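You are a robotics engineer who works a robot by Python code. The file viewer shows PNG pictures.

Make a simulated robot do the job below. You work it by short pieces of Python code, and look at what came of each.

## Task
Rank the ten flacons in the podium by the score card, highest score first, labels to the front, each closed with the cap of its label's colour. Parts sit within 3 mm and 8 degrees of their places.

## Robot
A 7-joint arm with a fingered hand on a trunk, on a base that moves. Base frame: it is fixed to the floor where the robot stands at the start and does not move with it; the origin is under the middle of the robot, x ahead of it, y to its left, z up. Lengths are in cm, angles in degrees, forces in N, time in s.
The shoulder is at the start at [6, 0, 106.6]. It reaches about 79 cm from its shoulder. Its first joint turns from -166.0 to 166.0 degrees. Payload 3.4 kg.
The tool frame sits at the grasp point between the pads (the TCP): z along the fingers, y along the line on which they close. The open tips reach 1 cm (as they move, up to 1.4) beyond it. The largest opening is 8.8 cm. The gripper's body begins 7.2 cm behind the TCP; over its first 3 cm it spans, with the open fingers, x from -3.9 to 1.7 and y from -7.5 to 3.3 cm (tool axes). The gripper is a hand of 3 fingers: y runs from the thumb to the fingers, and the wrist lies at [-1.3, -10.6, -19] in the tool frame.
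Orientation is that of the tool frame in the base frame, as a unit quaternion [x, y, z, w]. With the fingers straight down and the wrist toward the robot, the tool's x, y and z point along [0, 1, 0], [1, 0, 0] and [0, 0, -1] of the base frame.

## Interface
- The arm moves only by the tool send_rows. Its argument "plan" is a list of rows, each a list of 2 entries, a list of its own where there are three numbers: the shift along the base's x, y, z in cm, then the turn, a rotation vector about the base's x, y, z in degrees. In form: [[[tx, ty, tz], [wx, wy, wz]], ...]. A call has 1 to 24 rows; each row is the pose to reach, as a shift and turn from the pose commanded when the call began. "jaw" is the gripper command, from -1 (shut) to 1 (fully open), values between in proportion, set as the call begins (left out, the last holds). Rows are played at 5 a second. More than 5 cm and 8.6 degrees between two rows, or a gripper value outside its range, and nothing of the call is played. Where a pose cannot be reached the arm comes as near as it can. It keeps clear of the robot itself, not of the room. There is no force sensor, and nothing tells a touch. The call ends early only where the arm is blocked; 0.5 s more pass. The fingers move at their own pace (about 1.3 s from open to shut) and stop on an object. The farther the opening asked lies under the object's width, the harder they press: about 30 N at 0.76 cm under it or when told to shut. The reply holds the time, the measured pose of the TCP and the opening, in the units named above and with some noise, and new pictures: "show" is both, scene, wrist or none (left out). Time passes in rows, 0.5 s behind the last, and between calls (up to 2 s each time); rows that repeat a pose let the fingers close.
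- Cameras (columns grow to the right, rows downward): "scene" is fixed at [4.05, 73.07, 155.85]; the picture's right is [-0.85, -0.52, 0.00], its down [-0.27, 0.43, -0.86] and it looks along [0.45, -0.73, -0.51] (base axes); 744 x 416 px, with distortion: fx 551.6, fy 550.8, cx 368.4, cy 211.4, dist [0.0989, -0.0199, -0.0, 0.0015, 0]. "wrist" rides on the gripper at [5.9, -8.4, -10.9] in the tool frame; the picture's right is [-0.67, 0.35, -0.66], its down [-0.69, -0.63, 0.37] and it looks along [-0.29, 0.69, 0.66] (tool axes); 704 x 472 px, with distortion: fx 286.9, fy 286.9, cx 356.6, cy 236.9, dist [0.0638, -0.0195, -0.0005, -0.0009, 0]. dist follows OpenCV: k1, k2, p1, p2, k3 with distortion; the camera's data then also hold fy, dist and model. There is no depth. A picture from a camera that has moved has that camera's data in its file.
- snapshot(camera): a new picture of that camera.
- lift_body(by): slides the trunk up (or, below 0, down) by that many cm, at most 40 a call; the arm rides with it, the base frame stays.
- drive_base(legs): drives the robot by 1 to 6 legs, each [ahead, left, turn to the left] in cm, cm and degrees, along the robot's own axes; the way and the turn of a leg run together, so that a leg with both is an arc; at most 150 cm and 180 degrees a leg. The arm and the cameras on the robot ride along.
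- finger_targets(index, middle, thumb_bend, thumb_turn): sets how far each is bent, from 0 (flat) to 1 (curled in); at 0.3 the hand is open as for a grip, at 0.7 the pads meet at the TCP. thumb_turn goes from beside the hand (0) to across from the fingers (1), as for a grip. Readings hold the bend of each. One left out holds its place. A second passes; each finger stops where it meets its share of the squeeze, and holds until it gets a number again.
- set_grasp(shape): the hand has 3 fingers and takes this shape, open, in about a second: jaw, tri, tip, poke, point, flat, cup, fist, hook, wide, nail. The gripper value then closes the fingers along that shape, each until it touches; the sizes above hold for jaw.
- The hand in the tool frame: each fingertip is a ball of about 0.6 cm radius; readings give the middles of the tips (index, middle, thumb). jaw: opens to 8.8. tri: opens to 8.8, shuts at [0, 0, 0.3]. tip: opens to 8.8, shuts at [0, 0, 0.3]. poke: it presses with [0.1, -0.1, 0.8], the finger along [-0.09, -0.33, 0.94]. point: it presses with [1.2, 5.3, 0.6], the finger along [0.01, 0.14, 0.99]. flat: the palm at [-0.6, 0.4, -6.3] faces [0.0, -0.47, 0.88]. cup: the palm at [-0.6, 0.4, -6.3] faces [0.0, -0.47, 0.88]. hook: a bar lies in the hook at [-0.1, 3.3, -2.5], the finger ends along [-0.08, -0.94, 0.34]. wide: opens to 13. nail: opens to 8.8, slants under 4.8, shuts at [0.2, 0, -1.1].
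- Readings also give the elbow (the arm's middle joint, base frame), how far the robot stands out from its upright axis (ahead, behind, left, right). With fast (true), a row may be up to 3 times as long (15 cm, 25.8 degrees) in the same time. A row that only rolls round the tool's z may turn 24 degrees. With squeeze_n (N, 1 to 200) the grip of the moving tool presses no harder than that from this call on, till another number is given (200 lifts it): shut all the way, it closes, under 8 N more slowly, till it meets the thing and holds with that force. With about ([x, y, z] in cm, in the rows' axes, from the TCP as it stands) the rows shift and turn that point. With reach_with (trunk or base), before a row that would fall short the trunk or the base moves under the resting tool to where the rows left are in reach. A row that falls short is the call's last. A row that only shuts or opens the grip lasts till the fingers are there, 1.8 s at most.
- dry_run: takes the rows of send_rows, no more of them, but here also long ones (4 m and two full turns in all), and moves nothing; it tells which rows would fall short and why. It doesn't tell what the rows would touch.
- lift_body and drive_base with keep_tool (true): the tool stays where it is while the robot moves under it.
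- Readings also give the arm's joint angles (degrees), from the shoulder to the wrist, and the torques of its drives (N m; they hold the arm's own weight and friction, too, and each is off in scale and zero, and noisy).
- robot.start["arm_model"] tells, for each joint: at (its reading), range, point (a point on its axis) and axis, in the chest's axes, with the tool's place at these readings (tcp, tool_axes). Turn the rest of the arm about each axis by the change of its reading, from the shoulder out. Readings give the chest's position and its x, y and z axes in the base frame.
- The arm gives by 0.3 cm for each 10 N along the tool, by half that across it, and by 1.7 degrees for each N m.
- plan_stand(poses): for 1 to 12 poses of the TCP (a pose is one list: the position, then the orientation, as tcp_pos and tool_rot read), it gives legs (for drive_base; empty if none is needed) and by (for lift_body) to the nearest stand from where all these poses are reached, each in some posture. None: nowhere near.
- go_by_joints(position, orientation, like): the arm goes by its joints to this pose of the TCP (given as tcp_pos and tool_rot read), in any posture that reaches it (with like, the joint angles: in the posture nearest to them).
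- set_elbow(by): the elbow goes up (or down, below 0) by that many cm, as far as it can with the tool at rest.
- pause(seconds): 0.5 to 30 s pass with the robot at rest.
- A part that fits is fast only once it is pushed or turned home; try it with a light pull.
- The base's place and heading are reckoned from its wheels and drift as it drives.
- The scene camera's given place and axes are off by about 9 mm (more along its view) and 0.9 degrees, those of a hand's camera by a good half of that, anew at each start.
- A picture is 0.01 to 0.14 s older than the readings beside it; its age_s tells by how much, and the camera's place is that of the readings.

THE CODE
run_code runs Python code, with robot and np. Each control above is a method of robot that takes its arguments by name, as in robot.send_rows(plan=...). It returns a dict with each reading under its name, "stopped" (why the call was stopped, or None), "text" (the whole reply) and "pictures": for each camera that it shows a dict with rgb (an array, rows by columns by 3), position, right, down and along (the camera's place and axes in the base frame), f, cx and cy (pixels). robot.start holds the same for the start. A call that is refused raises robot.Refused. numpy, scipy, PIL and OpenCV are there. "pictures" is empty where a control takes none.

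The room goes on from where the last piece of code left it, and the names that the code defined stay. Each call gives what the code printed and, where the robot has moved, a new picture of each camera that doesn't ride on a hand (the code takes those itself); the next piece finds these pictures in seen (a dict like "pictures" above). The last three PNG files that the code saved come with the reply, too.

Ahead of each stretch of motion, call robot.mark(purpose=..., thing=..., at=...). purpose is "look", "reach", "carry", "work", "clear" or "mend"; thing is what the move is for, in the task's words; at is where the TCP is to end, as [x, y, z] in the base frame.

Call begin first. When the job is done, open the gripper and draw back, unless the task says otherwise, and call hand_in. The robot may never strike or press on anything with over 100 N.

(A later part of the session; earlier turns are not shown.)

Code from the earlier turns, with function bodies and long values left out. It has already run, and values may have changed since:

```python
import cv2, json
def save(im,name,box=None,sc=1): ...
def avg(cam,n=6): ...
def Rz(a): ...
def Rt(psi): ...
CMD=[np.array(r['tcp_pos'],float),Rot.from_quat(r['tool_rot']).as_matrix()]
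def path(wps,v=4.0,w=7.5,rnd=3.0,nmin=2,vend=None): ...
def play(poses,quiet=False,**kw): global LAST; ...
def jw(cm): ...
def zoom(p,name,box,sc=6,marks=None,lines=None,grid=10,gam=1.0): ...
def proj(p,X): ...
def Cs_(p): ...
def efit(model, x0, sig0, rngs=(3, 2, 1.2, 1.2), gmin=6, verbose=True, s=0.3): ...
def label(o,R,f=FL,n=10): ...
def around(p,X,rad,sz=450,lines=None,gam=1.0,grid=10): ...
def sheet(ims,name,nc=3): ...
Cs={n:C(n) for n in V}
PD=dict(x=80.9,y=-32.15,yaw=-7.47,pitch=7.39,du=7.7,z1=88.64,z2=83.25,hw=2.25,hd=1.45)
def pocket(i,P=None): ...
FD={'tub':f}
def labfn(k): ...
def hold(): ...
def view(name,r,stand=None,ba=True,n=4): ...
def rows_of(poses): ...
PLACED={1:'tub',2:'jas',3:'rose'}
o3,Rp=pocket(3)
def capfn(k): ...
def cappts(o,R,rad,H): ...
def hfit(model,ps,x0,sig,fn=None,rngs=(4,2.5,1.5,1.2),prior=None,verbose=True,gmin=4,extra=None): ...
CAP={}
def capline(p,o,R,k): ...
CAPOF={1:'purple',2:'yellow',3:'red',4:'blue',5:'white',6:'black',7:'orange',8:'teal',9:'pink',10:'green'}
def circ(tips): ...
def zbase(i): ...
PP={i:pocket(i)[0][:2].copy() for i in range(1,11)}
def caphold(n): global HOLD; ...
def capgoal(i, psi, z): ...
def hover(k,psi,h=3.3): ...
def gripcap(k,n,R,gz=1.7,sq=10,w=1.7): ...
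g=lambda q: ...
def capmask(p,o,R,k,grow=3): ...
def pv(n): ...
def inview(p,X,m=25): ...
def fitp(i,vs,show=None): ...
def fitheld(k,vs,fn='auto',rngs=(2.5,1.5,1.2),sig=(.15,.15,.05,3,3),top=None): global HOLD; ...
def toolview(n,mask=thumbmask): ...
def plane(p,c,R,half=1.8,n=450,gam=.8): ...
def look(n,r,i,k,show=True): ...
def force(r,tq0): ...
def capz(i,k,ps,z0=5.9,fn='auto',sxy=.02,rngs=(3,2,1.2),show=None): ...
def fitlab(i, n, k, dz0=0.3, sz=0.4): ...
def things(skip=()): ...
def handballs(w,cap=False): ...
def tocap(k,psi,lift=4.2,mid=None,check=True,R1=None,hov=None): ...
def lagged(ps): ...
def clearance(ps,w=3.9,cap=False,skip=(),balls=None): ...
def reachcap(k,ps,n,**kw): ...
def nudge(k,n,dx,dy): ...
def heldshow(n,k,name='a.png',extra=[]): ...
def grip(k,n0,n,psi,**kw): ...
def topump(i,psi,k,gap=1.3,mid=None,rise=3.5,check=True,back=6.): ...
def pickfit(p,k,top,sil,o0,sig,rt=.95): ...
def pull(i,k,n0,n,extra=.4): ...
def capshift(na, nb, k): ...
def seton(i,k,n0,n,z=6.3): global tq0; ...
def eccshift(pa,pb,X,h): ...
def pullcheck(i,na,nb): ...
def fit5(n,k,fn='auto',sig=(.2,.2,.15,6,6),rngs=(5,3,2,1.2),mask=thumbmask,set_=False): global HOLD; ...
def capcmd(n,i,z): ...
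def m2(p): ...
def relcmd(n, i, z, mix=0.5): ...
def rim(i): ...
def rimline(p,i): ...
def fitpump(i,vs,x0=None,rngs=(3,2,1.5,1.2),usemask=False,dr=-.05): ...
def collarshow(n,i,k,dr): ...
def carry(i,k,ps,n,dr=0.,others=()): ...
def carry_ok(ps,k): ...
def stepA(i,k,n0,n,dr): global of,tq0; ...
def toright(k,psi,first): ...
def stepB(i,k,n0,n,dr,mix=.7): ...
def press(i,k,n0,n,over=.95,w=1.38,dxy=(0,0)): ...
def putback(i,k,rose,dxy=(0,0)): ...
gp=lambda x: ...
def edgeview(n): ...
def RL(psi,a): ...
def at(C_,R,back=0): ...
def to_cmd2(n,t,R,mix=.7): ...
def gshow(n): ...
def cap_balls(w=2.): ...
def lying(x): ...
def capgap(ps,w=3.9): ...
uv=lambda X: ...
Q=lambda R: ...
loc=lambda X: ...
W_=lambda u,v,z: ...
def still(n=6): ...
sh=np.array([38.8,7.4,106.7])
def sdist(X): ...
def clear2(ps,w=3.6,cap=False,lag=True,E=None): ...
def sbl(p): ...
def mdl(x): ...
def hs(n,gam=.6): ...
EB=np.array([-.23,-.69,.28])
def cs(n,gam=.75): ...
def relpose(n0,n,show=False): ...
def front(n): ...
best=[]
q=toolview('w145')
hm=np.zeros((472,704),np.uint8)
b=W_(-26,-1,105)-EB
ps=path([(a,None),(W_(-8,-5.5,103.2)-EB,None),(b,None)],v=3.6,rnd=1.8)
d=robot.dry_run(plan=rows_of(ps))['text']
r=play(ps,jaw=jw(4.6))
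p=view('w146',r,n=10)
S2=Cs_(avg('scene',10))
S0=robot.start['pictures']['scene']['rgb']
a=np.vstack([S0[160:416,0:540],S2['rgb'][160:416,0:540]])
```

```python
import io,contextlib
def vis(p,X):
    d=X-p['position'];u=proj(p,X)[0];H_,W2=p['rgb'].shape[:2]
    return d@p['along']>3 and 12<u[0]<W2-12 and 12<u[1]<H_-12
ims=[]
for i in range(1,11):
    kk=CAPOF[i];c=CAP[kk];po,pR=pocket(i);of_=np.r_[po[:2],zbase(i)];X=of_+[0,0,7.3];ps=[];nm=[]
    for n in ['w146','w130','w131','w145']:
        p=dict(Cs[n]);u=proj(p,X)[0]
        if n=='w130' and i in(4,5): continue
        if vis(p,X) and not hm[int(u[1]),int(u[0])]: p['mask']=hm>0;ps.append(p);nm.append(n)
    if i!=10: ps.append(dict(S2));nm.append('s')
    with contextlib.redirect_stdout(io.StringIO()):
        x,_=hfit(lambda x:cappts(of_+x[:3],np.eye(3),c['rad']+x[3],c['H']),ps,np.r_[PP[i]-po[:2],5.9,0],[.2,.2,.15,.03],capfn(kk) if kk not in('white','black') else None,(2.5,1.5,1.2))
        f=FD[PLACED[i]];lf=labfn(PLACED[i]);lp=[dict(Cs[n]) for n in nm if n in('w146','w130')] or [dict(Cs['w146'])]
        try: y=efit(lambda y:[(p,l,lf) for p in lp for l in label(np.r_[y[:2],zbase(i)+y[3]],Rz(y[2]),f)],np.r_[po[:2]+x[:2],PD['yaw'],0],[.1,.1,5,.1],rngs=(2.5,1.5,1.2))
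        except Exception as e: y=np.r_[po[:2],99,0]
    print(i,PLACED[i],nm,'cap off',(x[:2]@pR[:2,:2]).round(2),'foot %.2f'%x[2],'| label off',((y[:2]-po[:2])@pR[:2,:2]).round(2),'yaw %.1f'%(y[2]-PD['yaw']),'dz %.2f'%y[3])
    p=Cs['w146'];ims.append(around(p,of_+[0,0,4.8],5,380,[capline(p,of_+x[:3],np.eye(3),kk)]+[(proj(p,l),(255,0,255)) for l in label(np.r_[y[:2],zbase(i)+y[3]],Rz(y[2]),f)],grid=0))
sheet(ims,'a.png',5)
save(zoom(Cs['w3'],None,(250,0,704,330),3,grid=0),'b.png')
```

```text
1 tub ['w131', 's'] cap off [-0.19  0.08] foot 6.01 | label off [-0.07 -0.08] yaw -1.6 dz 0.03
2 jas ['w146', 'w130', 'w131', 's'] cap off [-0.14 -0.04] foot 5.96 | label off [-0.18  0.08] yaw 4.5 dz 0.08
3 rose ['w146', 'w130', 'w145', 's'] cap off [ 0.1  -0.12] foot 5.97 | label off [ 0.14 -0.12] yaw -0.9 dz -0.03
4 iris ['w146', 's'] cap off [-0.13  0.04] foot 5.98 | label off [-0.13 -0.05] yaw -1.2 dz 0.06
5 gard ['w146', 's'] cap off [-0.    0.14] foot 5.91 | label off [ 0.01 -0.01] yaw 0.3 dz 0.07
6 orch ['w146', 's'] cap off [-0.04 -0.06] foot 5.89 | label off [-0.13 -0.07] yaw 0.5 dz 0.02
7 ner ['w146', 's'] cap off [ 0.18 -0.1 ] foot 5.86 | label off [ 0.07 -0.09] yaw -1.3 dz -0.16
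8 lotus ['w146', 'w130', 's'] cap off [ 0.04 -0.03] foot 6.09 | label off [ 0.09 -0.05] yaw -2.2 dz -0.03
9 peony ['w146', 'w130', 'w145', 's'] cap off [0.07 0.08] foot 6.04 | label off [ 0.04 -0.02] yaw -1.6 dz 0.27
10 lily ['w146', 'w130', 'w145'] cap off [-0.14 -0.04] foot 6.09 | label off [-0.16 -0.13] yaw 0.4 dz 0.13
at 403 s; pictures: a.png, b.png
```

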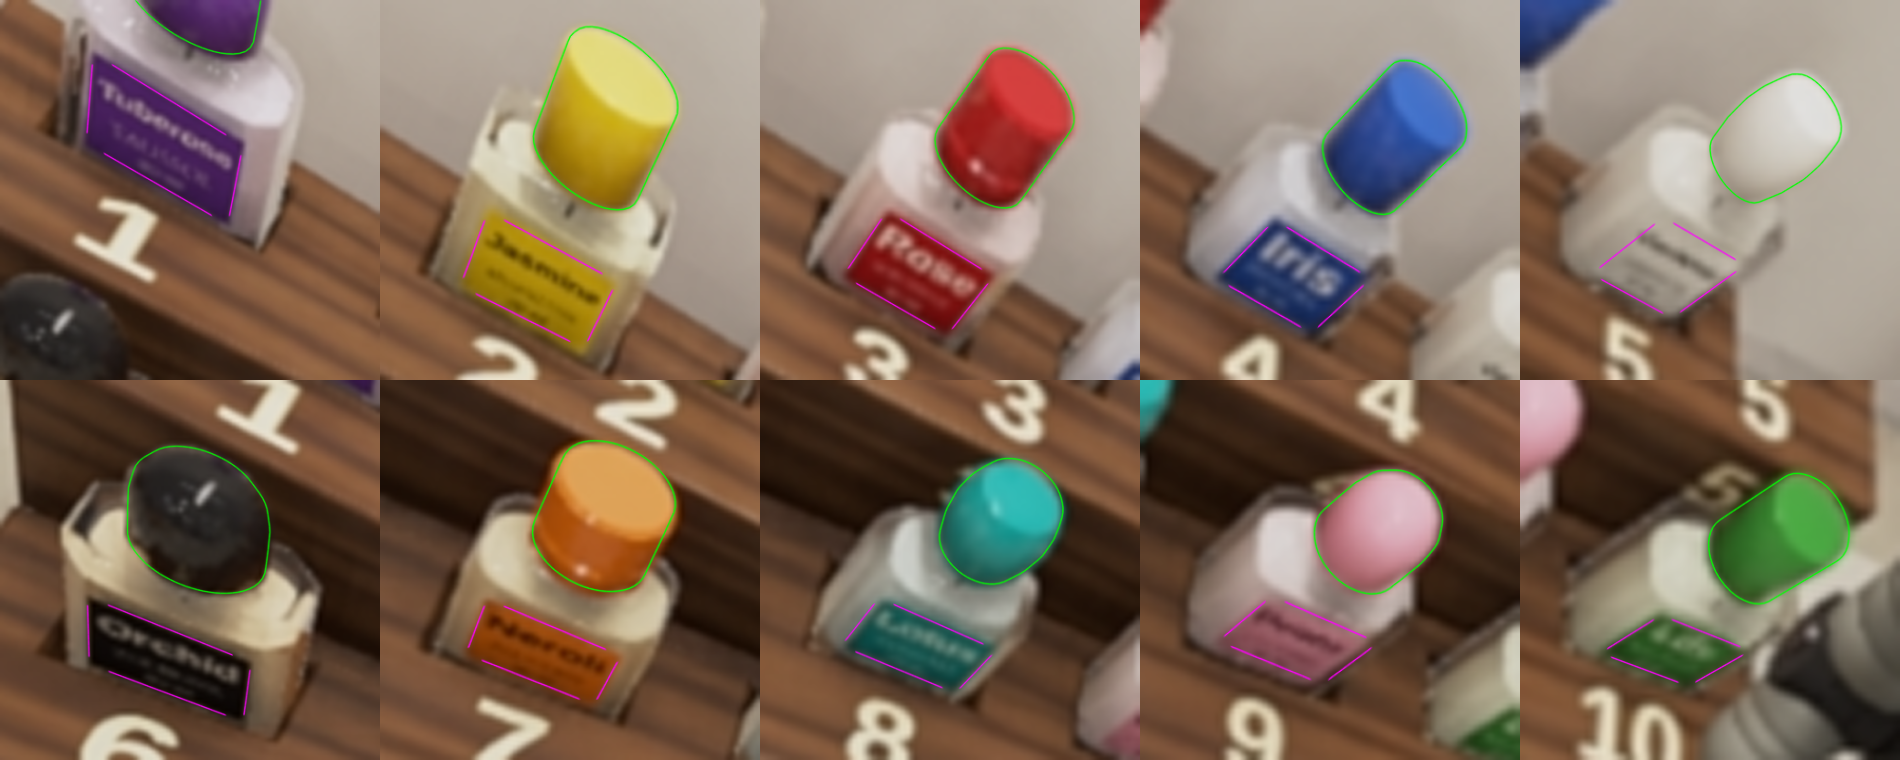

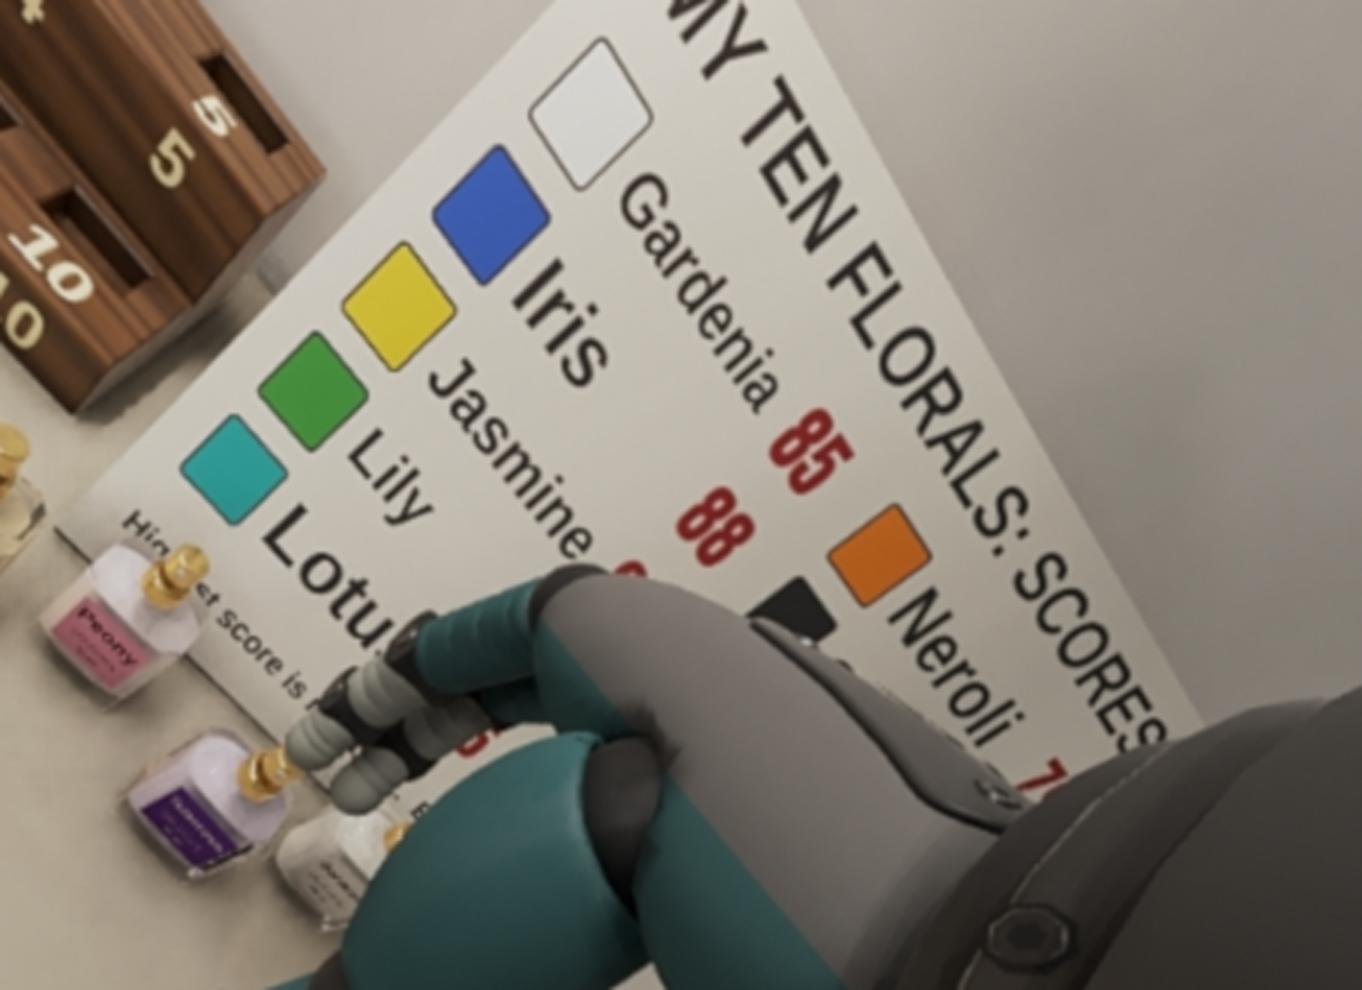

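```python
robot.mark(purpose='clear',thing='podium',at=CMD[0].round(1).tolist())
r=play(hold(),jaw=1.0)
save(avg('wrist',4)['rgb'],'w.png',sc=2)
```

```text
t 403.7 tcp [55.46, -29.07, 104.88] err [ 0.093 -0.271  0.16 ] rerr [0.026 0.039 0.127] w 8.34 q [18.3, -3.5, -49.9, 115.2, 31.2, 42.4, -59.8] 
   tips [[0.57, 4.9, 0.23], [-0.92, 5.02, 0.35], [-0.04, -5.07, 0.11]] tq [-0.01, -3.67, 0.44, -5.11, 0.28, -0.21, 0.04] chestz 106.64
at 404 s; pictures: scene, w.png
```

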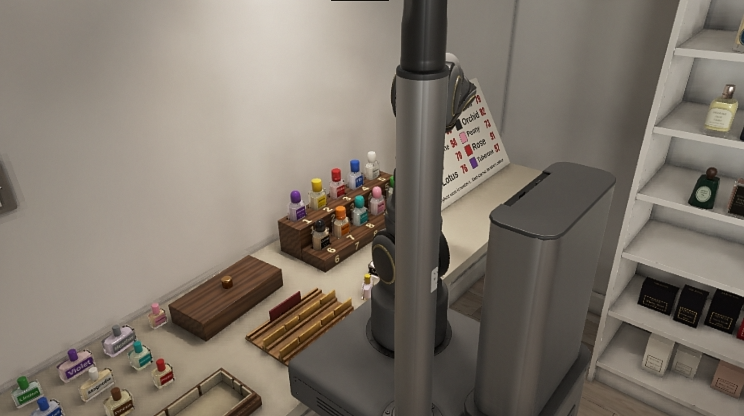

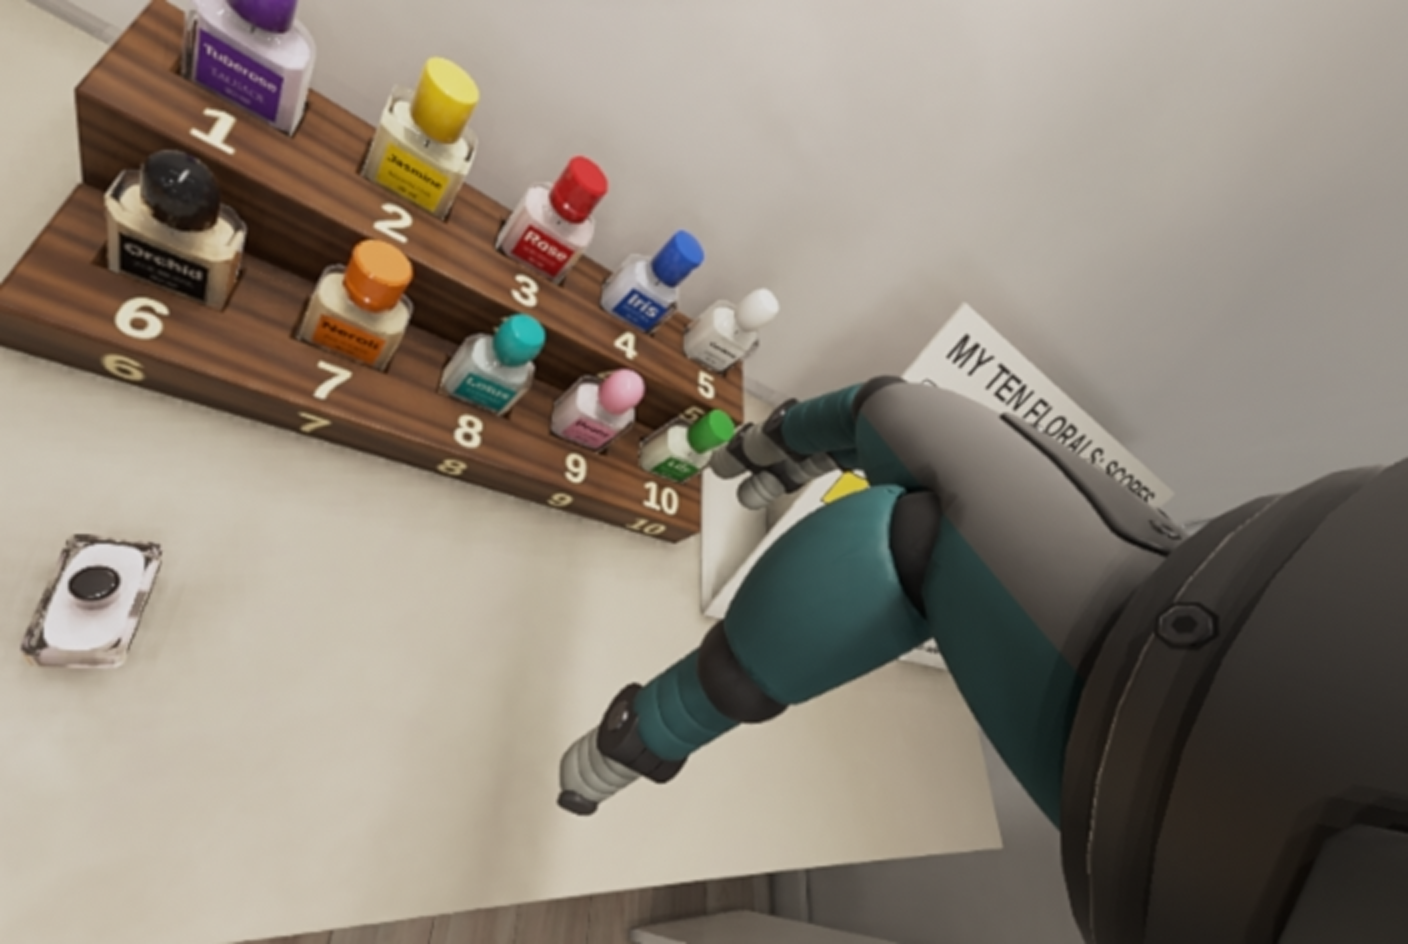

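Request:
hand_in()

```text
Handed in.
```

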